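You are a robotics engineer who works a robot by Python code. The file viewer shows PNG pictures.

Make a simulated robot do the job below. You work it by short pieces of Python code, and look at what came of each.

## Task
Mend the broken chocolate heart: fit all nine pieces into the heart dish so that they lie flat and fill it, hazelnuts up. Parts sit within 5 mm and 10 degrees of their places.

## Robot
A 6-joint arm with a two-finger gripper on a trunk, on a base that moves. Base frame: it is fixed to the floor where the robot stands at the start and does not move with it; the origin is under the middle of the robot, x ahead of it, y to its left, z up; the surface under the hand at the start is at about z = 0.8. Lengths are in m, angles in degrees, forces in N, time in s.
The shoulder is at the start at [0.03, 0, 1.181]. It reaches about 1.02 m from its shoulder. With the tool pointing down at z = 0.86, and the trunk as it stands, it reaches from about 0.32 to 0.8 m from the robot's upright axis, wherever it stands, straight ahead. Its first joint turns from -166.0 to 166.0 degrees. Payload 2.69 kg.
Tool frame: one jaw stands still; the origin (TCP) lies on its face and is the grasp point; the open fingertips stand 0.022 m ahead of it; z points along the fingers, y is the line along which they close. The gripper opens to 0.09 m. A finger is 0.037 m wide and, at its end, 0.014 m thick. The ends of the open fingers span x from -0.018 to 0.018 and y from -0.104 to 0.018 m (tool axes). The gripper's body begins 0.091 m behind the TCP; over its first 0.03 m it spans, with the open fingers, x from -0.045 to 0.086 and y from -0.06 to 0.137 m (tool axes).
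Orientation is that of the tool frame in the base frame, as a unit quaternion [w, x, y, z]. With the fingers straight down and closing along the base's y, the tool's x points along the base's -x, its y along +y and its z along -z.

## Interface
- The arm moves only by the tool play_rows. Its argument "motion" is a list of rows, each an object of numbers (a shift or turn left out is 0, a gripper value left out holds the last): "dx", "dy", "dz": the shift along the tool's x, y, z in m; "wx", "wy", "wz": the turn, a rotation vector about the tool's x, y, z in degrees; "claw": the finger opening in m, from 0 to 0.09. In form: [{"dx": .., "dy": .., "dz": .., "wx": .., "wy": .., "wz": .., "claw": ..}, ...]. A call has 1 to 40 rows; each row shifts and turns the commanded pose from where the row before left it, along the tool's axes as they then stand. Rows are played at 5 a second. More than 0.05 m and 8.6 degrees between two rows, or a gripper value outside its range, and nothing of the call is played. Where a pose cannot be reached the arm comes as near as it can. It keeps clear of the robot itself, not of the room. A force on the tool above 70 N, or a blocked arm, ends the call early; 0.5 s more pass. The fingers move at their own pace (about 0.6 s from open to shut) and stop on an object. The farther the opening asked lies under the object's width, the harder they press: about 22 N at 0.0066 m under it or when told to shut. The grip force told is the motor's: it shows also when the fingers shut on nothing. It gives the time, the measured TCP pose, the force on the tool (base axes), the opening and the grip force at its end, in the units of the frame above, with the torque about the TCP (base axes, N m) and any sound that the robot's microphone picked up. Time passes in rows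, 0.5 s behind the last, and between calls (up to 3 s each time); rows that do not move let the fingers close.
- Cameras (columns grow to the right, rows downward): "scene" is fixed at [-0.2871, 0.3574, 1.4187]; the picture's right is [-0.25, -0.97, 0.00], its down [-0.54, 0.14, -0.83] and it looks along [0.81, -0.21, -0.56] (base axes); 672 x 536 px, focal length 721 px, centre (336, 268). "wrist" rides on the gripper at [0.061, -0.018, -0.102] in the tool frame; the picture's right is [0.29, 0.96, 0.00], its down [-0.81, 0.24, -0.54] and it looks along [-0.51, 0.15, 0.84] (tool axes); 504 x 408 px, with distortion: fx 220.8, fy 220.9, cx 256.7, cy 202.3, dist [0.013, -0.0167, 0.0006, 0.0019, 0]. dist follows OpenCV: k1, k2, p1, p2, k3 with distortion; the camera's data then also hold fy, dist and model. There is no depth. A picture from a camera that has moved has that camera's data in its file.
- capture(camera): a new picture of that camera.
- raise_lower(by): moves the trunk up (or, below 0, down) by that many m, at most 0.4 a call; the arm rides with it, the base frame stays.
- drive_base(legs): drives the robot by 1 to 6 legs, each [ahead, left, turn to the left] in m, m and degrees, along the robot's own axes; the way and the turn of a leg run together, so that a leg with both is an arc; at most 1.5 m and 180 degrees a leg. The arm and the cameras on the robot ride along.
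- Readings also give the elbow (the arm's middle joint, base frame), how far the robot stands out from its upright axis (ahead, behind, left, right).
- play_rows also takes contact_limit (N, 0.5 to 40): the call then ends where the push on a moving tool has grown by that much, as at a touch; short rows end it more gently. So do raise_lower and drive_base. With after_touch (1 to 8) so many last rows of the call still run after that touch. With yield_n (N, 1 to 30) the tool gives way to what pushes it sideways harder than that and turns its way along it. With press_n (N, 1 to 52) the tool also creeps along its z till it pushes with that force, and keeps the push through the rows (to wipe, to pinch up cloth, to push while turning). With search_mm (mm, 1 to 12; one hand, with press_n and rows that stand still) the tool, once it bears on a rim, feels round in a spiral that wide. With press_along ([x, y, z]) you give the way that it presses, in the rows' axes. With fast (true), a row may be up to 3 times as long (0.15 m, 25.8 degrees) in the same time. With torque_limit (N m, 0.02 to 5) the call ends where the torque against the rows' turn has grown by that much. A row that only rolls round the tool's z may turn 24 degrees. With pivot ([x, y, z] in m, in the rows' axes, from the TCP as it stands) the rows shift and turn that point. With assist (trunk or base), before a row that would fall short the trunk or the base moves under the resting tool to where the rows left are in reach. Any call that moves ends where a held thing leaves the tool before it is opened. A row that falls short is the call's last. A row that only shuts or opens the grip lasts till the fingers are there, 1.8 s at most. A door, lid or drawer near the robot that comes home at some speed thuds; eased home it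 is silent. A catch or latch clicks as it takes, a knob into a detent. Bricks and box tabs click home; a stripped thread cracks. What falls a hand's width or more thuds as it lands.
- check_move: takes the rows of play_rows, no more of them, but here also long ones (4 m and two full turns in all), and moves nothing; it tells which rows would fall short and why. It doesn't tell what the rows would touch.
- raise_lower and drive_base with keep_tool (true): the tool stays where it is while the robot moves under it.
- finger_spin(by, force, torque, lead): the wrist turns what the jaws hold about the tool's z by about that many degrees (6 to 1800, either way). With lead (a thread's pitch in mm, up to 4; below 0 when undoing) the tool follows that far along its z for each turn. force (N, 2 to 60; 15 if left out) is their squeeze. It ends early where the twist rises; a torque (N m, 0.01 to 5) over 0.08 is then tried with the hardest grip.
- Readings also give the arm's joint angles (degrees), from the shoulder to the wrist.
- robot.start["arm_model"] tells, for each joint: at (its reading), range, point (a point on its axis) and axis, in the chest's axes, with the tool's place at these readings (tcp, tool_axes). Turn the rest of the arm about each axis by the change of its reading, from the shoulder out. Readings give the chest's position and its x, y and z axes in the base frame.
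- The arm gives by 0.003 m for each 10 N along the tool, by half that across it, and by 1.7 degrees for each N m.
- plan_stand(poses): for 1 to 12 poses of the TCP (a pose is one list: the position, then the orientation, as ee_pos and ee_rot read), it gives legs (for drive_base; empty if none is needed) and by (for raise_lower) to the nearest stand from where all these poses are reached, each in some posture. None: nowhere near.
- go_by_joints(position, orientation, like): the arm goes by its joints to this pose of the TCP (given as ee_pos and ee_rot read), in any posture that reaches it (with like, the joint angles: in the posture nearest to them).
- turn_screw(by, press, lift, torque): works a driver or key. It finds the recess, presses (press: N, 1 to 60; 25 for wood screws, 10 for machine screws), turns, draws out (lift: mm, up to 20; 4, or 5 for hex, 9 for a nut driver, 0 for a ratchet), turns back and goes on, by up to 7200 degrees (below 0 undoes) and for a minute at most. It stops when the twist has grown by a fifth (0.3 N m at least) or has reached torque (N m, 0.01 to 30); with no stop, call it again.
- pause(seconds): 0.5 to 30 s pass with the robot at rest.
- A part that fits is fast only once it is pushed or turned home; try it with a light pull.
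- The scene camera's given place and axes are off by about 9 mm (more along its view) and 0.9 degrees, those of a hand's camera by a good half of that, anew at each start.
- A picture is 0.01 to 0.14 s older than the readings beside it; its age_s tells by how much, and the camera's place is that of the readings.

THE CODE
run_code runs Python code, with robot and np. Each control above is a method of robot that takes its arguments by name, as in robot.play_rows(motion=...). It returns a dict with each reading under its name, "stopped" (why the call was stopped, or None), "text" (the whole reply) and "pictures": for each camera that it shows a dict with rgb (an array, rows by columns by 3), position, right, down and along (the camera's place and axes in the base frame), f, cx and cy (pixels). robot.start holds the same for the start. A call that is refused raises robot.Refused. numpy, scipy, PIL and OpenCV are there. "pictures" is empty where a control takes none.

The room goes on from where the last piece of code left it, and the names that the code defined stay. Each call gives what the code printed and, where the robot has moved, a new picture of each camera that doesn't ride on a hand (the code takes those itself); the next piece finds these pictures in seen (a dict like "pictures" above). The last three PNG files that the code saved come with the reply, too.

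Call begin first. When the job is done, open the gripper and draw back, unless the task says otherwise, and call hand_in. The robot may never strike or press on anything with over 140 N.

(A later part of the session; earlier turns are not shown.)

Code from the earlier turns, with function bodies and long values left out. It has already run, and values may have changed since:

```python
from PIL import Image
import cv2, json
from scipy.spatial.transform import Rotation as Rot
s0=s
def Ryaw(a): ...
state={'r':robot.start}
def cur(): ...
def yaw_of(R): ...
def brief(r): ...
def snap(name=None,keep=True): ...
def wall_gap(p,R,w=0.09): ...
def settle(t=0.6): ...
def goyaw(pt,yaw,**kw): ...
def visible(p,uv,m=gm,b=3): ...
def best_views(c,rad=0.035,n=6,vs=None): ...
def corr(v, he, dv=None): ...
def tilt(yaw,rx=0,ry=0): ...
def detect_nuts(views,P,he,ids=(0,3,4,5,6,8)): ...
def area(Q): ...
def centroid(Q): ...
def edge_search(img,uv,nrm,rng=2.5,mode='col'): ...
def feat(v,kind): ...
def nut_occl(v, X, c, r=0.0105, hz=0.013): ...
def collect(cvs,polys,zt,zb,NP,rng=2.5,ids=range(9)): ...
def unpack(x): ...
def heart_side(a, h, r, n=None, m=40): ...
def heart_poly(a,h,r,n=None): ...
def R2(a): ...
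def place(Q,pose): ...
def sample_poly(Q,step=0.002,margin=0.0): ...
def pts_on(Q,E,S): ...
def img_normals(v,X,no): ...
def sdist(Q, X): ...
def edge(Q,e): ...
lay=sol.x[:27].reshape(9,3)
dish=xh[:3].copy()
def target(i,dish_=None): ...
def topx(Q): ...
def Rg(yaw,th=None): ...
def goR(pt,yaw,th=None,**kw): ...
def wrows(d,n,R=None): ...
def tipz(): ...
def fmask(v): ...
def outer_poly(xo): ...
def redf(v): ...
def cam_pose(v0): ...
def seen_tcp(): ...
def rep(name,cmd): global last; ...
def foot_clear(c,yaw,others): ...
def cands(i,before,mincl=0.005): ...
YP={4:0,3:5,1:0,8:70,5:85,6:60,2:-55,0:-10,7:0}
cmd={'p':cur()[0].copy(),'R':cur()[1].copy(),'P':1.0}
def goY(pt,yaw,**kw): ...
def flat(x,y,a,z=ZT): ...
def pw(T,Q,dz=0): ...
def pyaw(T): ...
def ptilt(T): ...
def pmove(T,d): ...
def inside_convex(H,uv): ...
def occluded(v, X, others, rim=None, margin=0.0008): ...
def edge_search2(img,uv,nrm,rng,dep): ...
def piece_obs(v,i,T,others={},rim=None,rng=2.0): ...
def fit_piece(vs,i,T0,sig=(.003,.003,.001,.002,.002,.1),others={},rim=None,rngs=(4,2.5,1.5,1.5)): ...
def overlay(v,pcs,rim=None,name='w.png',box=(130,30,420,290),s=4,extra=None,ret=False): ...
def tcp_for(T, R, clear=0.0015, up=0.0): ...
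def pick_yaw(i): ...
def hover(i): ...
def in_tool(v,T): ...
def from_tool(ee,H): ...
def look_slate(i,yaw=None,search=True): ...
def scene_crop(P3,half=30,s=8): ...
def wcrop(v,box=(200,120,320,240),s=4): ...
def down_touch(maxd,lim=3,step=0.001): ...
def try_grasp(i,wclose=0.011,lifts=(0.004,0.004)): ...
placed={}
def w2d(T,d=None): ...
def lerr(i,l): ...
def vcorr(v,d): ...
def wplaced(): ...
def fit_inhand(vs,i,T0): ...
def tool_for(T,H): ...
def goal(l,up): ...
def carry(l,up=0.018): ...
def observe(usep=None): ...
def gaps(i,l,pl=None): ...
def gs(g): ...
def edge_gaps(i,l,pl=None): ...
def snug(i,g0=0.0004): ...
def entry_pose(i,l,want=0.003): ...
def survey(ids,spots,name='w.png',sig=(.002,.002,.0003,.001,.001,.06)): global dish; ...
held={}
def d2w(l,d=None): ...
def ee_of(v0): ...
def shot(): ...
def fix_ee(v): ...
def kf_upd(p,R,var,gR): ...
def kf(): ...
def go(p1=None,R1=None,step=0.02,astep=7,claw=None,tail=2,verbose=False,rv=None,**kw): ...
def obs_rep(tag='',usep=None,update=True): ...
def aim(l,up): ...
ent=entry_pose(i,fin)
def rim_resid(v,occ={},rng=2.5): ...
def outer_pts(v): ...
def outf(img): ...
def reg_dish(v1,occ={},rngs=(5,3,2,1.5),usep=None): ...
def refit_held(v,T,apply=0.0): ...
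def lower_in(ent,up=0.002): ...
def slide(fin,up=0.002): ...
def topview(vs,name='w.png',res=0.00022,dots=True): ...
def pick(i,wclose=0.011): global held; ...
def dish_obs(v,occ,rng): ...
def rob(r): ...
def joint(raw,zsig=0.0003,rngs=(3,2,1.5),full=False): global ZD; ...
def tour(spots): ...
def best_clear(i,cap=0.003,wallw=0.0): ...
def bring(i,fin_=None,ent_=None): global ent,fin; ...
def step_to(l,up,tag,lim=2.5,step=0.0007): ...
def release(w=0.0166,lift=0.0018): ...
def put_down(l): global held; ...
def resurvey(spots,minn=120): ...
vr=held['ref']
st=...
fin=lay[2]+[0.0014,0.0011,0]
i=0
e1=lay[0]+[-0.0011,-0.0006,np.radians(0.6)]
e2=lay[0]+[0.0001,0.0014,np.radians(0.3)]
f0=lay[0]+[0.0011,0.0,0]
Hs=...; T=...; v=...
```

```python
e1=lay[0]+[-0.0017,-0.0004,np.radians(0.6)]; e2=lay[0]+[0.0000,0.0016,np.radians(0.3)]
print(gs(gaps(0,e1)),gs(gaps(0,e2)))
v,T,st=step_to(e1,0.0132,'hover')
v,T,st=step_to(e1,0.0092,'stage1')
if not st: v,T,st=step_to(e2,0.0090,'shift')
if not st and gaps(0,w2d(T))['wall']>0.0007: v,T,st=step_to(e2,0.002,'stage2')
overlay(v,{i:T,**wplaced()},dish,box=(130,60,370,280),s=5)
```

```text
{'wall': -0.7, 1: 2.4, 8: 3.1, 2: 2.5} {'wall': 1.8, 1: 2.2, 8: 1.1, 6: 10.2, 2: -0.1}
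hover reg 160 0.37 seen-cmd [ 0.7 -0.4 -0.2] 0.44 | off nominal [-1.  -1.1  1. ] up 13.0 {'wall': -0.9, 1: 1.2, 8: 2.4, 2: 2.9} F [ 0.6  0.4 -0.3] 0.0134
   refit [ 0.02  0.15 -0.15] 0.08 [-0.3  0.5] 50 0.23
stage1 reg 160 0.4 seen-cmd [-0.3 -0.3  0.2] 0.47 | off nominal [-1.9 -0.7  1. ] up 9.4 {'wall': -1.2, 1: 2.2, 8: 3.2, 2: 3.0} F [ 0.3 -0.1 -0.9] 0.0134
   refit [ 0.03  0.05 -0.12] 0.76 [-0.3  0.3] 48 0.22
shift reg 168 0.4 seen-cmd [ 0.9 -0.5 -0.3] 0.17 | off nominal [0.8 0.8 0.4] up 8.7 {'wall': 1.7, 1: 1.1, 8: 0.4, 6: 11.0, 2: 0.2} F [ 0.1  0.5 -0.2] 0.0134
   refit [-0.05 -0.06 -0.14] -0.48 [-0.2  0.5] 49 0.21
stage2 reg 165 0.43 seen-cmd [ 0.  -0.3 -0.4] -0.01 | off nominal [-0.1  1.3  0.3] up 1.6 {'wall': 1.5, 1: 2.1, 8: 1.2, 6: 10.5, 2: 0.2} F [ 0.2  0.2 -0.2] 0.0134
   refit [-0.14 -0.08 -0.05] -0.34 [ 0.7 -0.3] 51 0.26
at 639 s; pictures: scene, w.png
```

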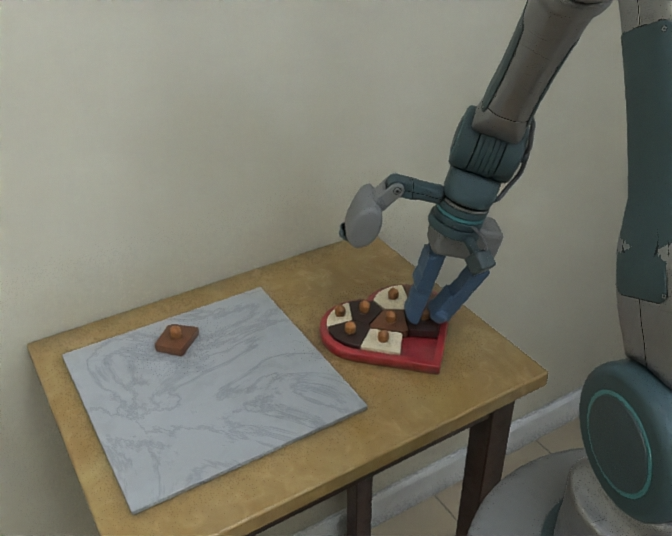

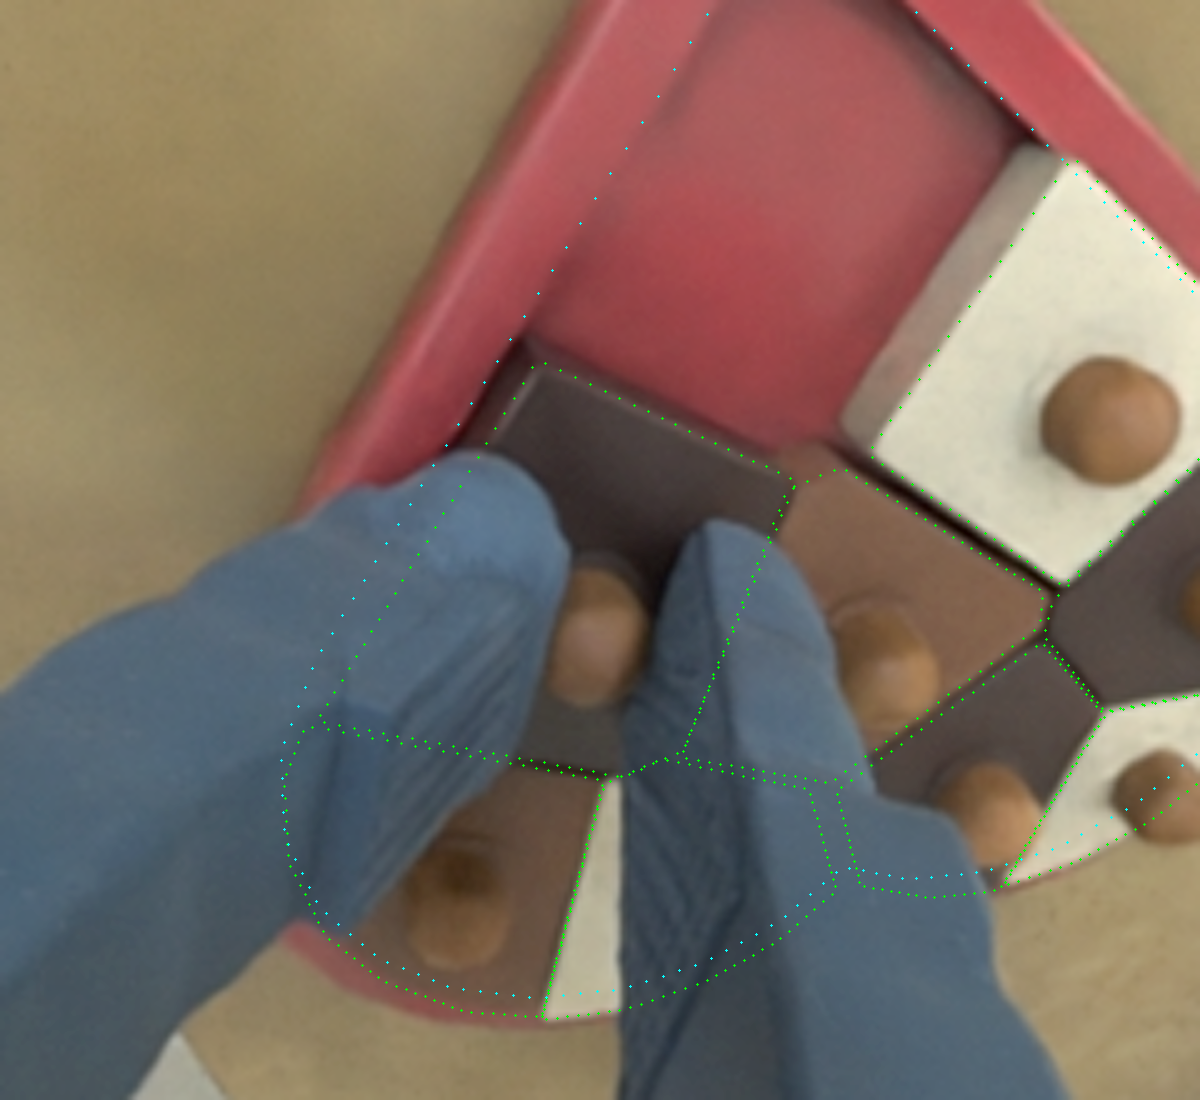

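```python
fin=lay[0]+[0.0011,0.0002,0]
v,T,st=slide(fin)
if put_down(fin):
    raw,vs=resurvey([([0.445,0.085,0.885],0),([0.42,0.125,0.885],70),([0.49,0.085,0.885],0),([0.455,0.12,0.885],70)])
    e=best_clear(7); print(lerr(7,e).round(1),gs(gaps(7,e)))
    e=best_clear(7,wallw=0.003); print(lerr(7,e).round(1),gs(gaps(7,e)))
    for y in range(-10,30,5): print(y,round(foot_clear(d2w(lay[7]+[0.001,0,0])[1][:2],y,[T[1][:2] for T in wplaced().values()])*1000,1),end='; ')
```

```text
slid reg 165 0.38 seen-cmd [0.2 0.2 0.1] -0.16 | off nominal [ 1.3  0.4 -0.1] up 2.1 {'wall': 1.4, 1: 0.6, 8: 0.0, 6: 11.4, 2: 0.1} F [-0.8  0.  -0.2] 0.0134
down STOP reg 159 0.33 seen-cmd [-0.3  0.3 -0.1] -0.05 | off nominal [ 0.8  0.6 -0. ] up 0.3 {'wall': 1.2, 1: 1.1, 8: 0.5, 6: 11.2, 2: 0.3} F [-0.5 -0.4  0.2] 0.0134
open 0.0166 0.0 [1.5, -0.1, -0.8] None
top z 0.81806 views [[-1.6, -1.5, -0.0], [-1.3, -0.4, 0.7], [-0.6, 0.4, 0.4], [0.2, 0.8, -0.3]]
4 [0.8 1.5 0.4] 219 0.14 {'wall': -1.1, 3: 0.2, 5: 0.4}
3 [1.5 0.7 0.3] 172 0.16 {'wall': -0.2, 4: 0.2, 5: 0.9, 6: 0.6, 2: 0.8}
1 [-0.2 -0.4 -0.3] 260 0.24 {'wall': 0.3, 8: 0.1, 0: 1.0}
8 [ 0.6 -1.8 -0.3] 379 0.24 {'wall': -0.2, 1: 0.1, 5: 4.3, 2: 1.3, 0: 1.3}
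5 [2.4 1.6 0.1] 130 0.31 {'wall': -0.9, 4: 0.4, 3: 0.9, 8: 4.3, 6: 10.4, 2: 2.2}
6 [0.8 2.4 0.2] 389 0.19 {'wall': -0.1, 3: 0.6, 5: 10.4, 2: 2.5, 0: 11.4}
2 [1.4 0.7 1. ] 357 0.27 {'wall': 26.3, 3: 0.8, 8: 1.3, 5: 2.2, 6: 2.5, 0: 1.2}
0 [ 0.3  0.6 -0.4] 380 0.31 {'wall': 0.9, 1: 1.0, 8: 1.3, 6: 11.4, 2: 1.2}
[-0.2 -0.2 -0.3] {'wall': 0.8, 6: 3.6, 2: 2.6, 0: 0.8}
[-1.8  0.1 -0.4] {'wall': -0.7, 6: 4.3, 2: 4.2, 0: 2.3}
-10 11.9; -5 11.0; 0 9.7; 5 8.7; 10 8.1; 15 8.1; 20 8.6; 25 6.2;
at 658 s; pictures: scene, w.png, a.png
```

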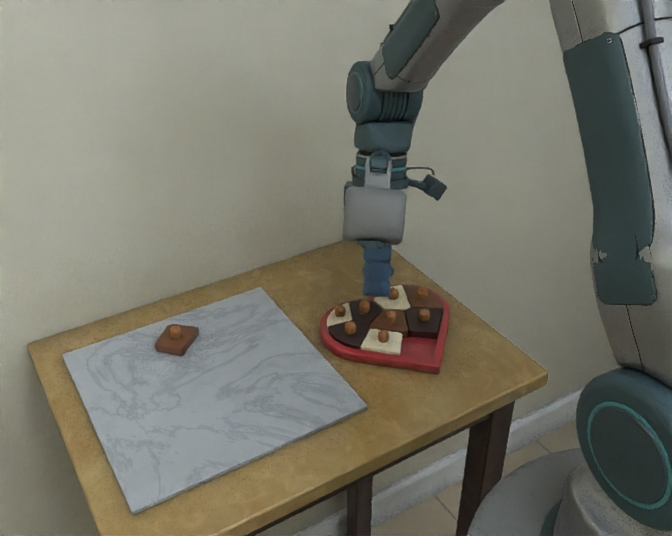

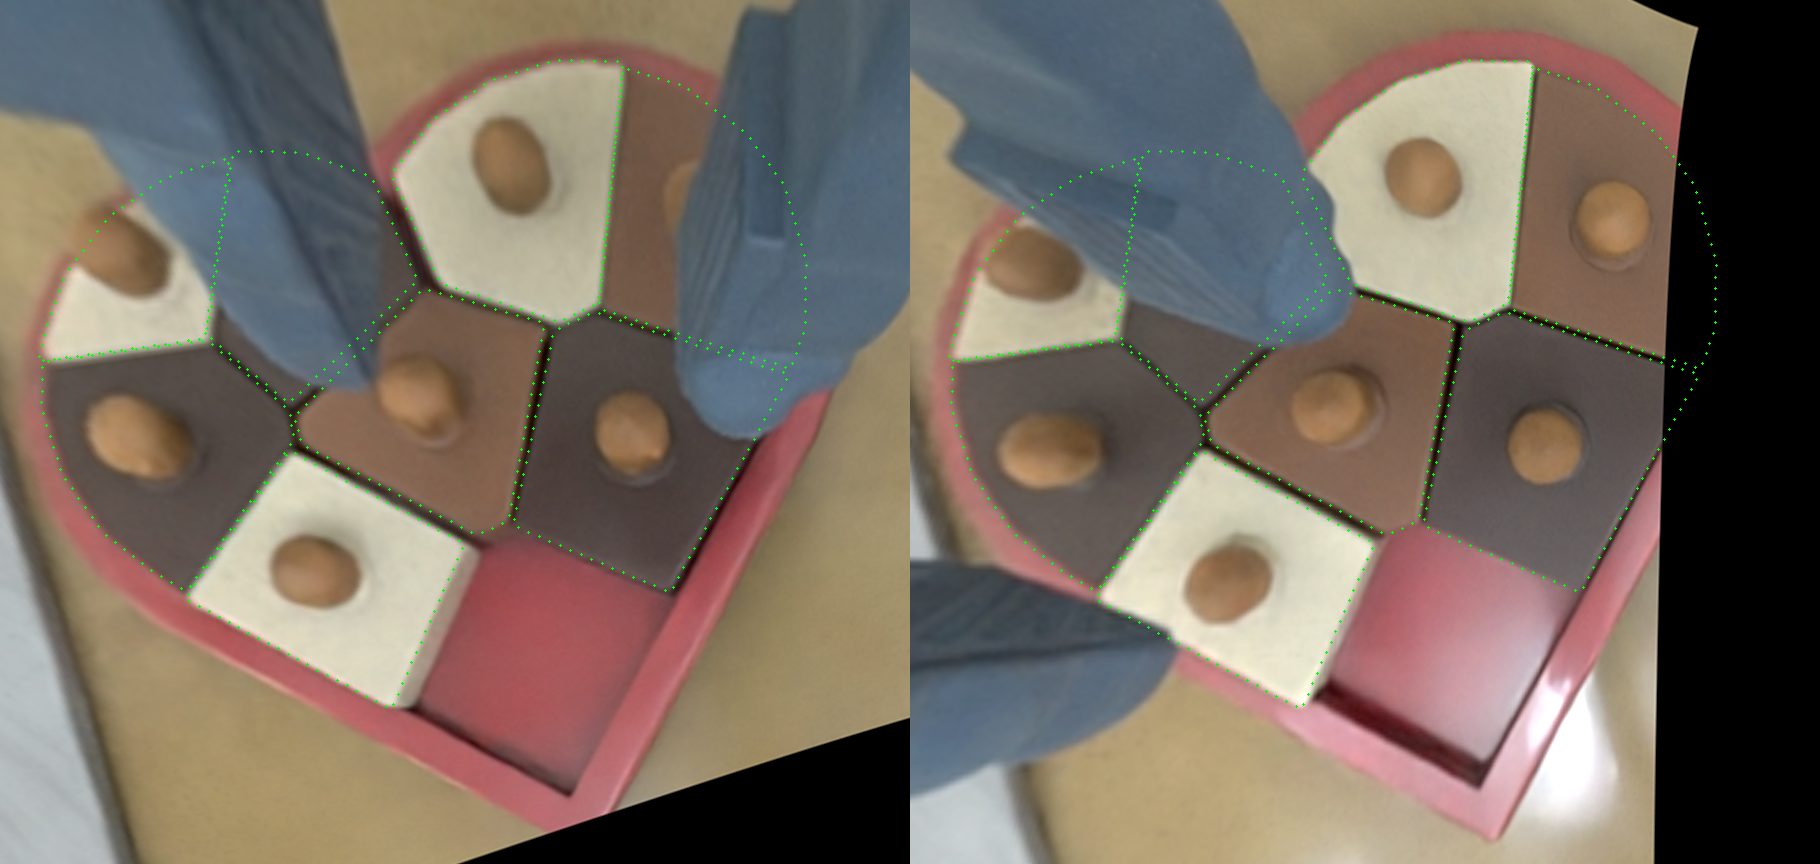

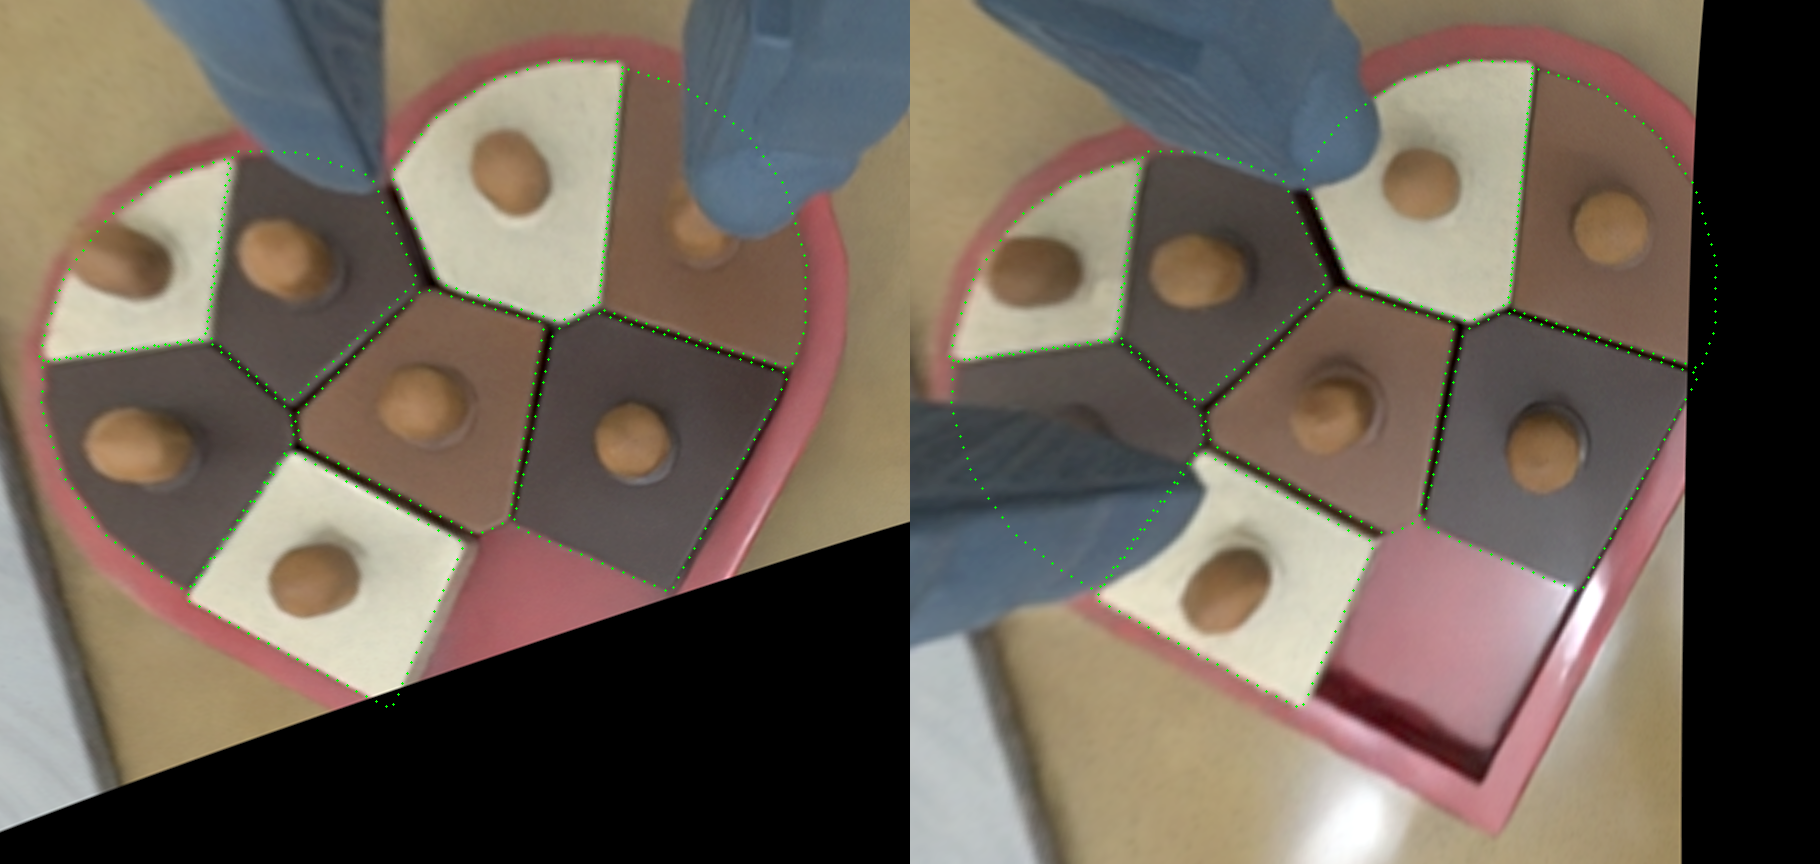

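```python
ZD=0.8186; i=7; YP[7]=3
e1=lay[7]+[-0.0014,0.0009,np.radians(-0.3)]; e2=lay[7]+[0.0012,0.0,np.radians(-0.2)]; f7=lay[7]+[0.0003,0.0004,0]
for l in (e1,e2,f7): print(gs(gaps(7,l)),foot_clear(d2w(l)[1][:2],YP[7],[T[1][:2] for T in wplaced().values()]))
if pick(i):
    Hs=held['H']; v,T=bring(i,f7,e1)
    print('in-hand now vs slate',((held['H'][1]-Hs[1])*1000).round(2),np.degrees(Rot.from_matrix(held['H'][0]@Hs[0].T).as_rotvec()).round(2))
```

```text
{'wall': -0.9, 6: 3.5, 2: 3.6, 0: 2.5} 0.00930314870275047
{'wall': 1.6, 6: 2.5, 2: 1.2, 0: -0.2} 0.0089566750191079
{'wall': 0.8, 6: 2.9, 2: 2.0, 0: 0.7} 0.008954527108418476
pick yaw -0.9 wall gap 0.045
piece seen [ 1.05  0.95 -0.36] -0.13 63 0.21
touch True [0.4893 0.3974 0.821 ] [0.1, -0.6, 0.6]
touch True [0.4901 0.3971 0.8194] [-0.9, 0.4, 0.8] 0.0162 0.1
closed [0.4898 0.397  0.8196] [0.3, 0.0, 2.3] 0.0137 8.2
closed: in hand [ 1.01 -9.94 20.83] 0.08 43 0.26 z 0.8174
lift 0.0134 8.2 in hand [ 1.04 -9.96 20.89] -0.32 [-0.2  0.5] 43 0.35
lift 0.0134 8.7 in hand [ 0.9  -9.86 20.92] 0.07 [0.3 0.4] 42 0.31
final [0.3 0.4 0. ] {'wall': 0.8, 6: 2.9, 2: 2.0, 0: 0.7} entry [-1.4  0.9 -0.3] {'wall': -0.9, 6: 3.5, 2: 3.6, 0: 2.5}
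t 686.9 pos [0.3868, 0.0845, 0.8571] yaw 2.7 F [-0.1, 0.3, 0.0] w 0.0134 g 8.8 J [-2.9, 13.3, 0.0, 136.1, 29.8, 33.9, -25.1] stop None
hover reg 367 0.36 seen-cmd [-2.  -0.8 -0.5] 0.48 | off nominal [-3.7  1.2  0.1] up 15.9 {'wall': -2.7, 6: 5.0, 2: 5.9, 0: 4.3} F [-0.1  0.3  0. ] 0.0134
   refit [ 0.71 -0.17 -0.02] 1.25 [-0.1 -0.2] 35 0.22
hover reg 370 0.31 seen-cmd [ 0.1  2.  -0.4] 0.25 | off nominal [-0.7  2.6 -0.1] up 14.6 {'wall': -1.5, 6: 1.8, 2: 2.7, 0: 2.9} F [ 0.   0.5 -0.4] 0.0134
   refit [ 0.37 -0.2   0.02] 0.53 [-0.1  0.4] 32 0.3
hover reg 394 0.35 seen-cmd [-1.  -0.2 -0.2] -0.08 | off nominal [-2.3  1.1 -0.4] up 13.3 {'wall': -1.7, 6: 3.9, 2: 4.5, 0: 3.3} F [ 0.3 -0.2  0.4] 0.0134
   refit [ 0.36  0.01 -0.03] 0.99 [-0.  -0.2] 35 0.28
in-hand now vs slate [-0.39 -0.14 -0.04] [ 0.    0.18 -0.63]
at 688 s; pictures: scene, a.png, w.png
```

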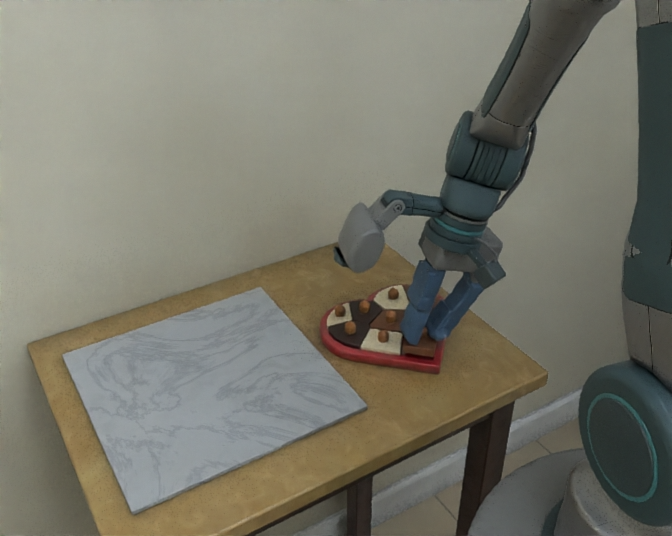

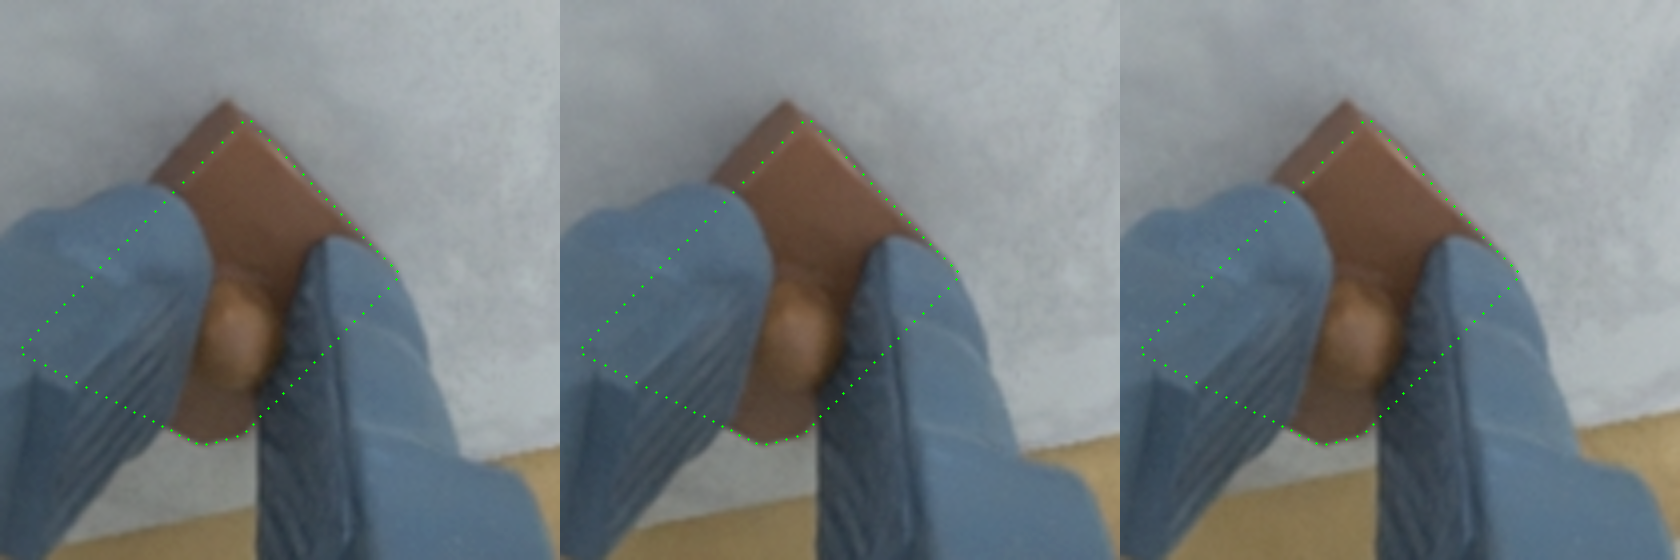

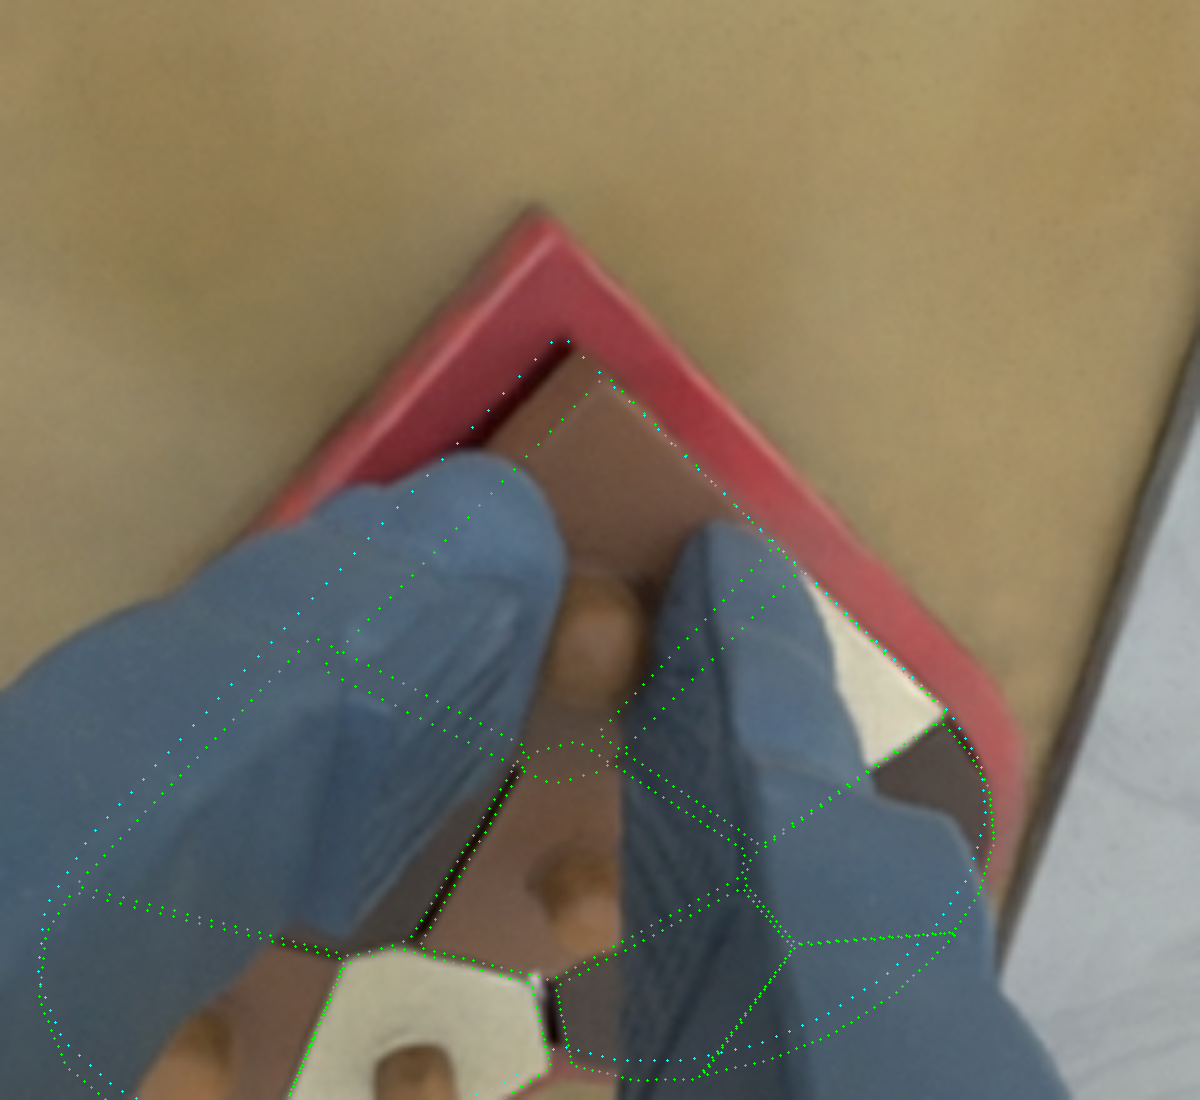

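```python
held['H']=(Rot.from_matrix([held['H'][0],Hs[0],Hs[0]]).mean().as_matrix(),(held['H'][1]+2*Hs[1])/3)
def step_to(l,up,tag,lim=2.5,step=0.0007):
    r=go(*aim(l,up),step=step,contact_limit=lim); st=r['stopped']; settle(0.5)
    v,T=obs_rep(tag+(' STOP' if st else ''),usep=list(placed)); refit_held(v,T); return v,T,st
v,T,st=step_to(e1,0.0132,'hover')
v,T,st=step_to(e1,0.0092,'stage1')
if not st: v,T,st=step_to(e2,0.0088,'shift')
if not st and gaps(7,w2d(T))['wall']>0.0008: v,T,st=step_to(e2,0.002,'stage2')
overlay(v,{i:T,**wplaced()},dish,box=(130,60,370,280),s=5)
```

```text
hover reg 392 0.39 seen-cmd [-0.3  0.5 -0.5] -0.05 | off nominal [-1.4  1.5 -0.4] up 12.7 {'wall': -1.4, 6: 3.0, 2: 3.6, 0: 2.9} F [ 0.5  0.1 -0.9] 0.0134
   refit [ 0.59 -0.25 -0.05] 0.83 [-0.1 -0.2] 32 0.17
stage1 reg 417 0.34 seen-cmd [ 0.8 -0.7 -0.4] -0.03 | off nominal [-0.8  0.  -0.3] up 8.8 {'wall': 0.1, 6: 3.8, 2: 3.2, 0: 1.5} F [ 0.4 -0.3  0.1] 0.0134
   refit [ 0.71 -0.2  -0.03] 0.45 [-0.1 -0. ] 35 0.18
shift reg 419 0.33 seen-cmd [ 0.4 -0.4 -0.2] -0.14 | off nominal [ 1.6 -0.4 -0.4] up 8.5 {'wall': 1.9, 6: 2.5, 2: 0.9, 0: -0.6} F [ 0.   0.7 -0.8] 0.0134
   refit [ 0.42 -0.18 -0.03] 0.45 [-0.1 -0.2] 36 0.1
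stage2 reg 412 0.35 seen-cmd [-0.5  0.  -0.3] -0.13 | off nominal [ 0.7  0.  -0.3] up 1.7 {'wall': 1.2, 6: 2.8, 2: 1.7, 0: 0.3} F [ 0.5 -0.3  0. ] 0.0134
   refit [ 0.54 -0.44 -0.17] 0.71 [0.7 0.7] 38 0.21
at 696 s; pictures: scene, w.png
```

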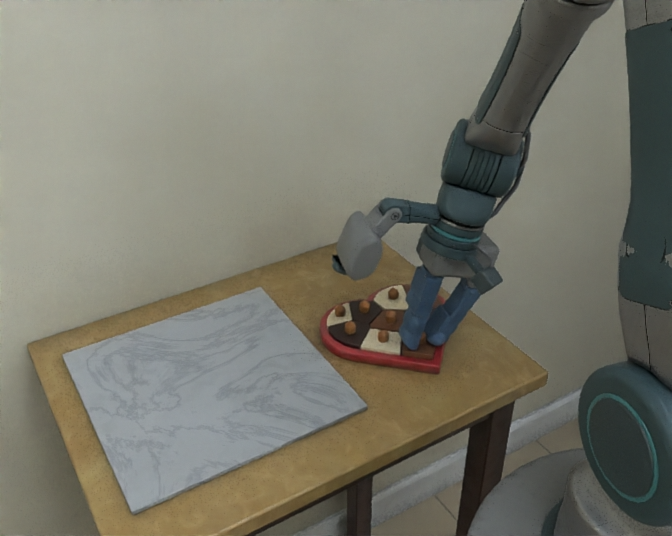

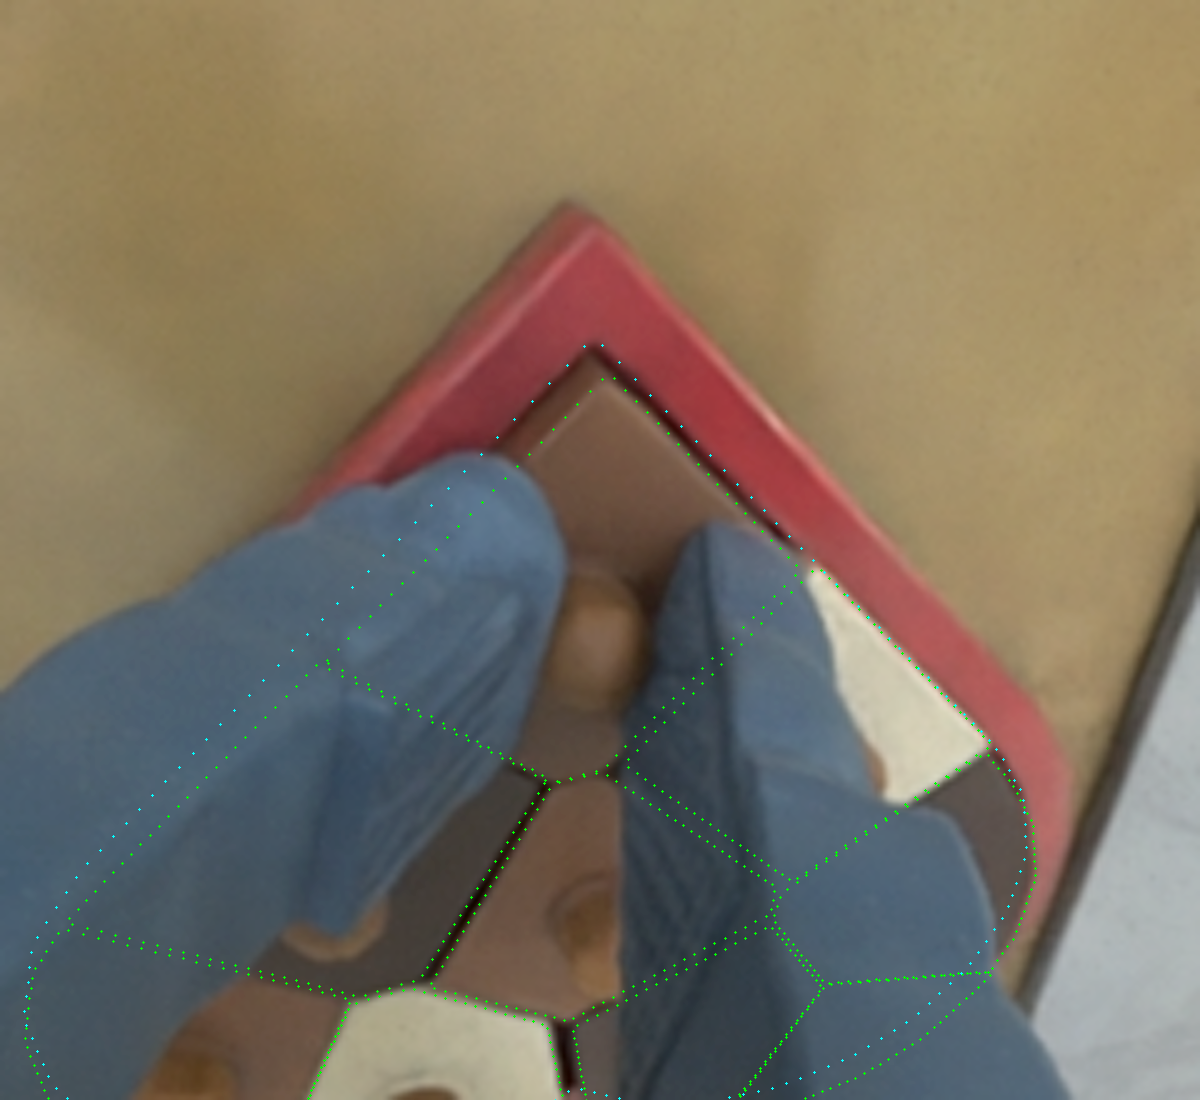

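```python
if put_down(lay[7]+[0.0002,0.0006,0]):
    raw=tour([([0.42,0.095,0.89],0),([0.485,0.085,0.89],0),([0.49,0.15,0.89],0),([0.445,0.185,0.89],70),([0.44,0.115,0.89],70),([0.405,0.11,0.89],150),([0.44,0.085,0.89],150),([0.46,0.075,0.89],-60)])
    vs,z=joint(raw,zsig=0.001,rngs=(2.5,1.5),full=True)
    topview(vs[:2],'w.png',dots=False); topview(vs[4:6],'a.png',dots=False)
```

```text
down STOP reg 105 0.41 seen-cmd [-0.2  1.7 -0.3] -0.29 | off nominal [ 0.9  1.9 -0.4] up -0.3 {'wall': 0.0, 6: 1.2, 2: 1.2, 0: 1.3} F [1.  0.6 0.1] 0.0134
open 0.0162 0.0 [0.1, 0.1, -0.6] None
top z 0.81857 views [[0.3, -1.0, 0.8], [-0.9, -0.2, 0.3], [-2.2, -0.8, 0.8], [0.4, -1.1, 0.7], [0.0, -0.3, 0.2], [-1.5, 0.2, 1.0], [-0.8, 1.9, 0.6], [-1.1, 0.7, -0.6]]
4 [0.7 1.  0.1] 505 0.15 {'wall': -0.7, 3: 0.3, 5: -0.0} z 0.8184 tilt [-0.6 -0.2]
3 [ 1.2  0.8 -0.5] 318 0.24 {'wall': -0.1, 4: 0.3, 5: 1.1, 6: 0.2, 2: 0.9} z 0.8185 tilt [-1.8  2. ]
1 [ 0.  -0.7 -0.4] 529 0.25 {'wall': -0.1, 8: 0.1, 0: 0.2} z 0.8184 tilt [ 1.  -0.7]
8 [ 0.3 -2.  -0.4] 568 0.16 {'wall': 0.0, 1: 0.1, 5: 3.8, 2: 1.2, 0: 0.1} z 0.8187 tilt [-0.5  0.4]
5 [2.1 1.2 1.1] 442 0.43 {'wall': -0.4, 4: -0.0, 3: 1.1, 8: 3.8, 6: 9.8, 2: 2.1} z 0.8188 tilt [2.2 0.1]
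6 [ 1.3  2.4 -0.3] 693 0.21 {'wall': 0.0, 3: 0.2, 5: 9.8, 2: 2.1, 7: 1.6} z 0.8183 tilt [ 0.  -0.1]
2 [1.3 0.6 0.9] 717 0.34 {'wall': 26.4, 3: 0.9, 8: 1.2, 5: 2.1, 6: 2.1, 0: 1.6, 7: 0.7} z 0.8182 tilt [-0.7  0.7]
0 [ 1.2 -0.1  0.2] 437 0.39 {'wall': 1.1, 1: 0.2, 8: 0.1, 2: 1.6, 7: 2.1} z 0.8188 tilt [-0.8  0.3]
7 [ 1.3  1.8 -0.1] 507 0.27 {'wall': 0.5, 6: 1.6, 2: 0.7, 0: 2.1} z 0.8185 tilt [-0.8  0.7]
at 727 s; pictures: scene, w.png, a.png
```

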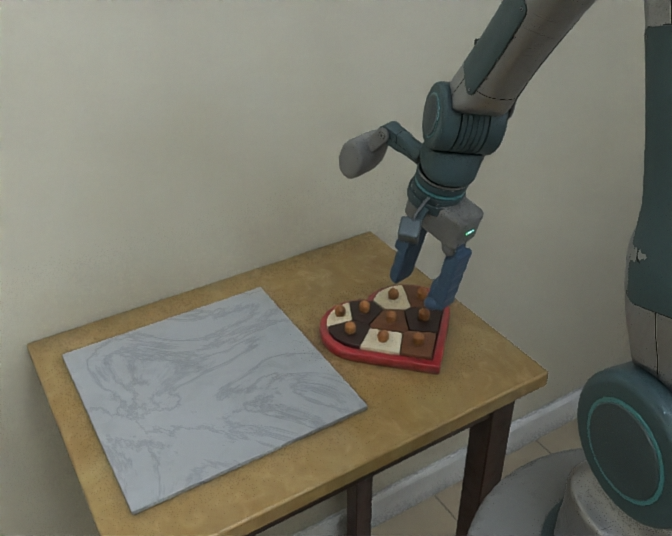

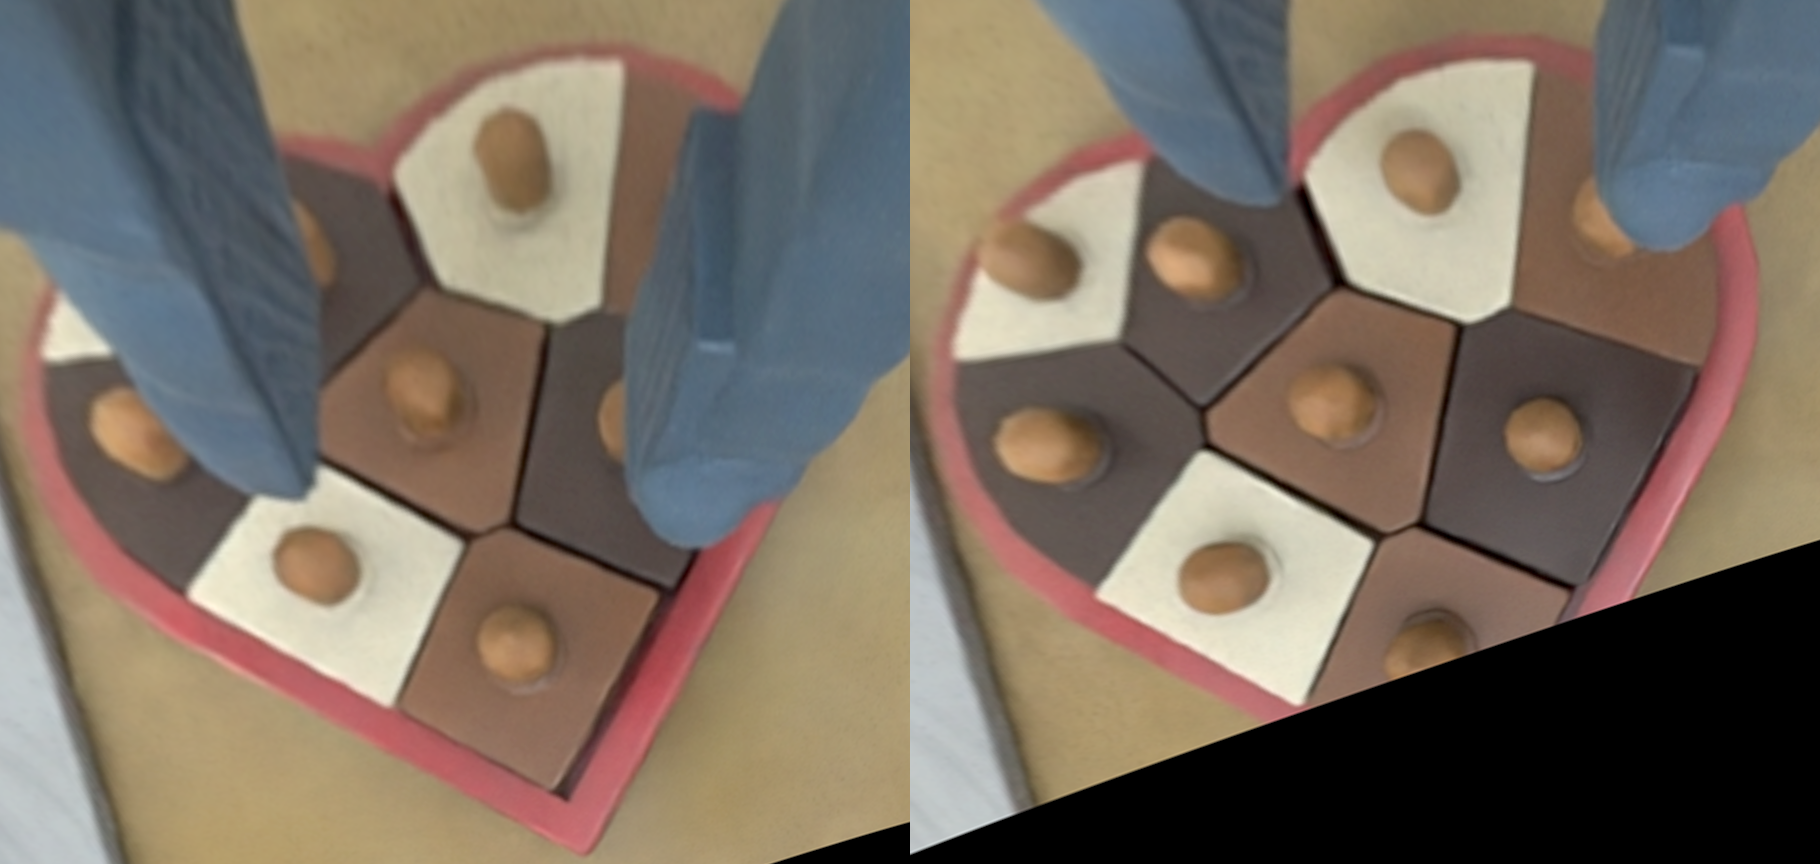

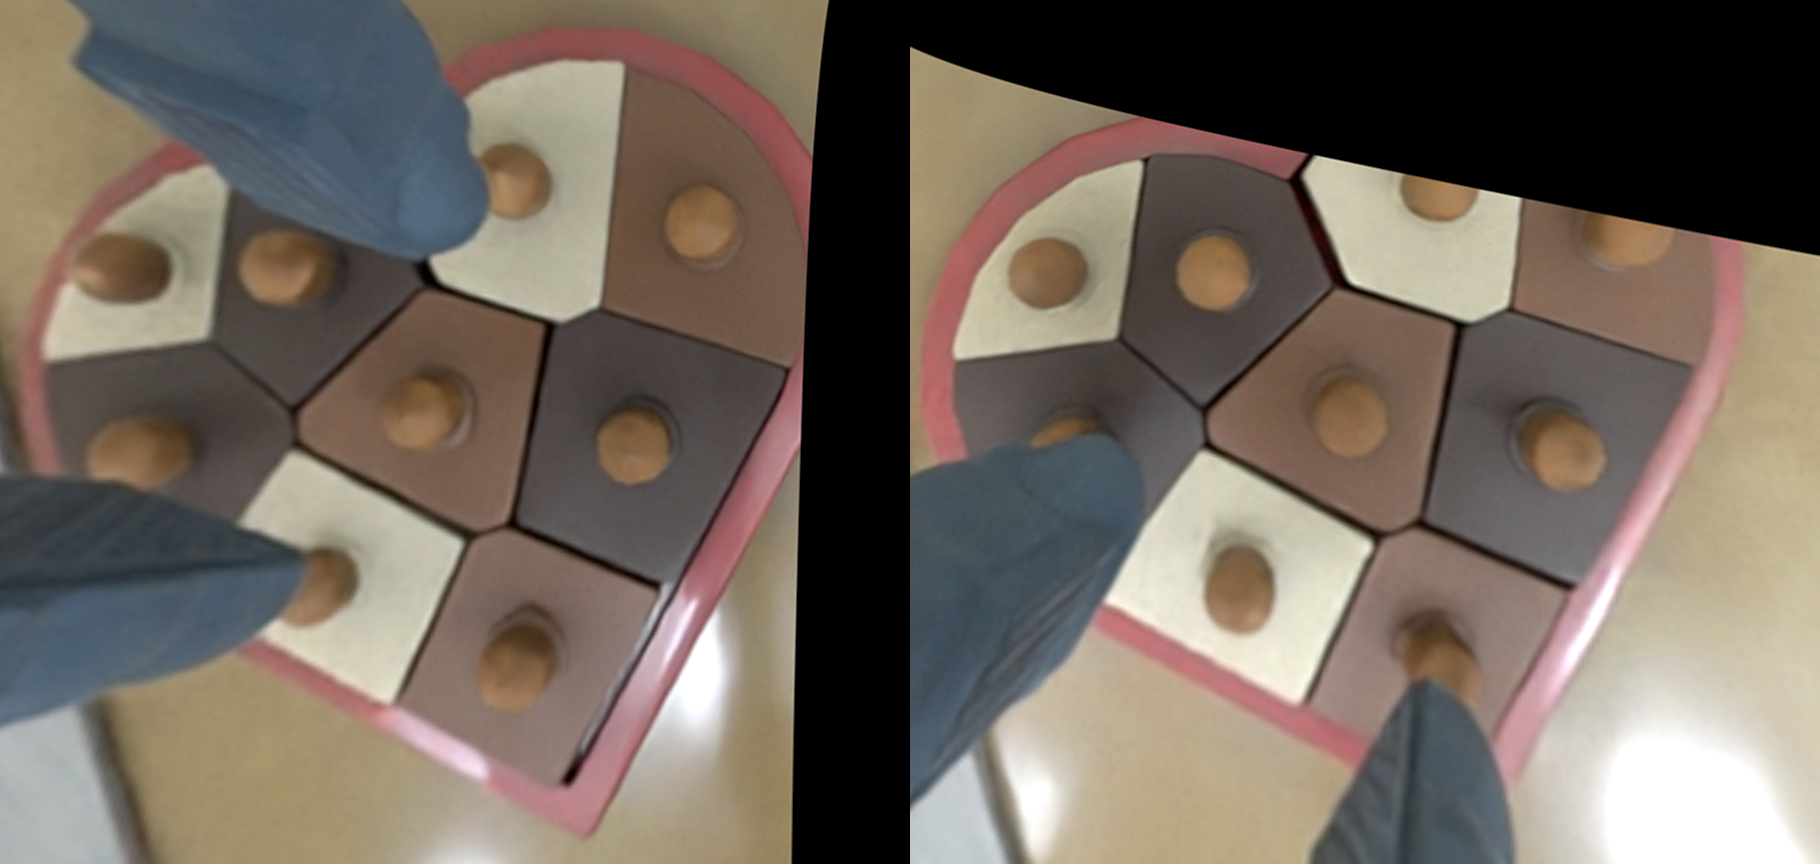

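```python
go([*cmd['p'][:2],0.95],step=0.01,tail=0)
go([0.45,0.06,1.10],Ryaw(0),claw=0.09); state['yaw']=0
r=settle(2.0); brief(r)
sc=robot.capture(camera='scene')['pictures']['scene']
a=cv2.resize(s0['rgb'][270:390,305:465],None,fx=5,fy=5,interpolation=cv2.INTER_CUBIC); b=cv2.resize(sc['rgb'][270:390,305:465],None,fx=5,fy=5,interpolation=cv2.INTER_CUBIC)
Image.fromarray(np.clip(np.hstack([a,b])*1.3,0,255).astype(np.uint8)).save('s.png')
v=snap('w.png',keep=False)
print({j:(round(float(np.hypot(*lerr(j,l)[:2])),1),round(float(lerr(j,l)[2]),1)) for j,l in placed.items()})
```

```text
t 732.8 pos [0.4489, 0.0605, 1.0986] yaw -0.2 F [-0.4, -0.8, 0.3] w 0.0895 g 0.0 J [-8.2, 1.7, 0.0, 105.0, -0.1, 73.4, 8.3] stop None
{4: (1.2, 0.1), 3: (1.5, -0.5), 1: (0.7, -0.4), 8: (2.0, -0.4), 5: (2.4, 1.1), 6: (2.7, -0.3), 2: (1.4, 0.9), 0: (1.2, 0.2), 7: (2.2, -0.1)}
at 733 s; pictures: scene, s.png, w.png
```

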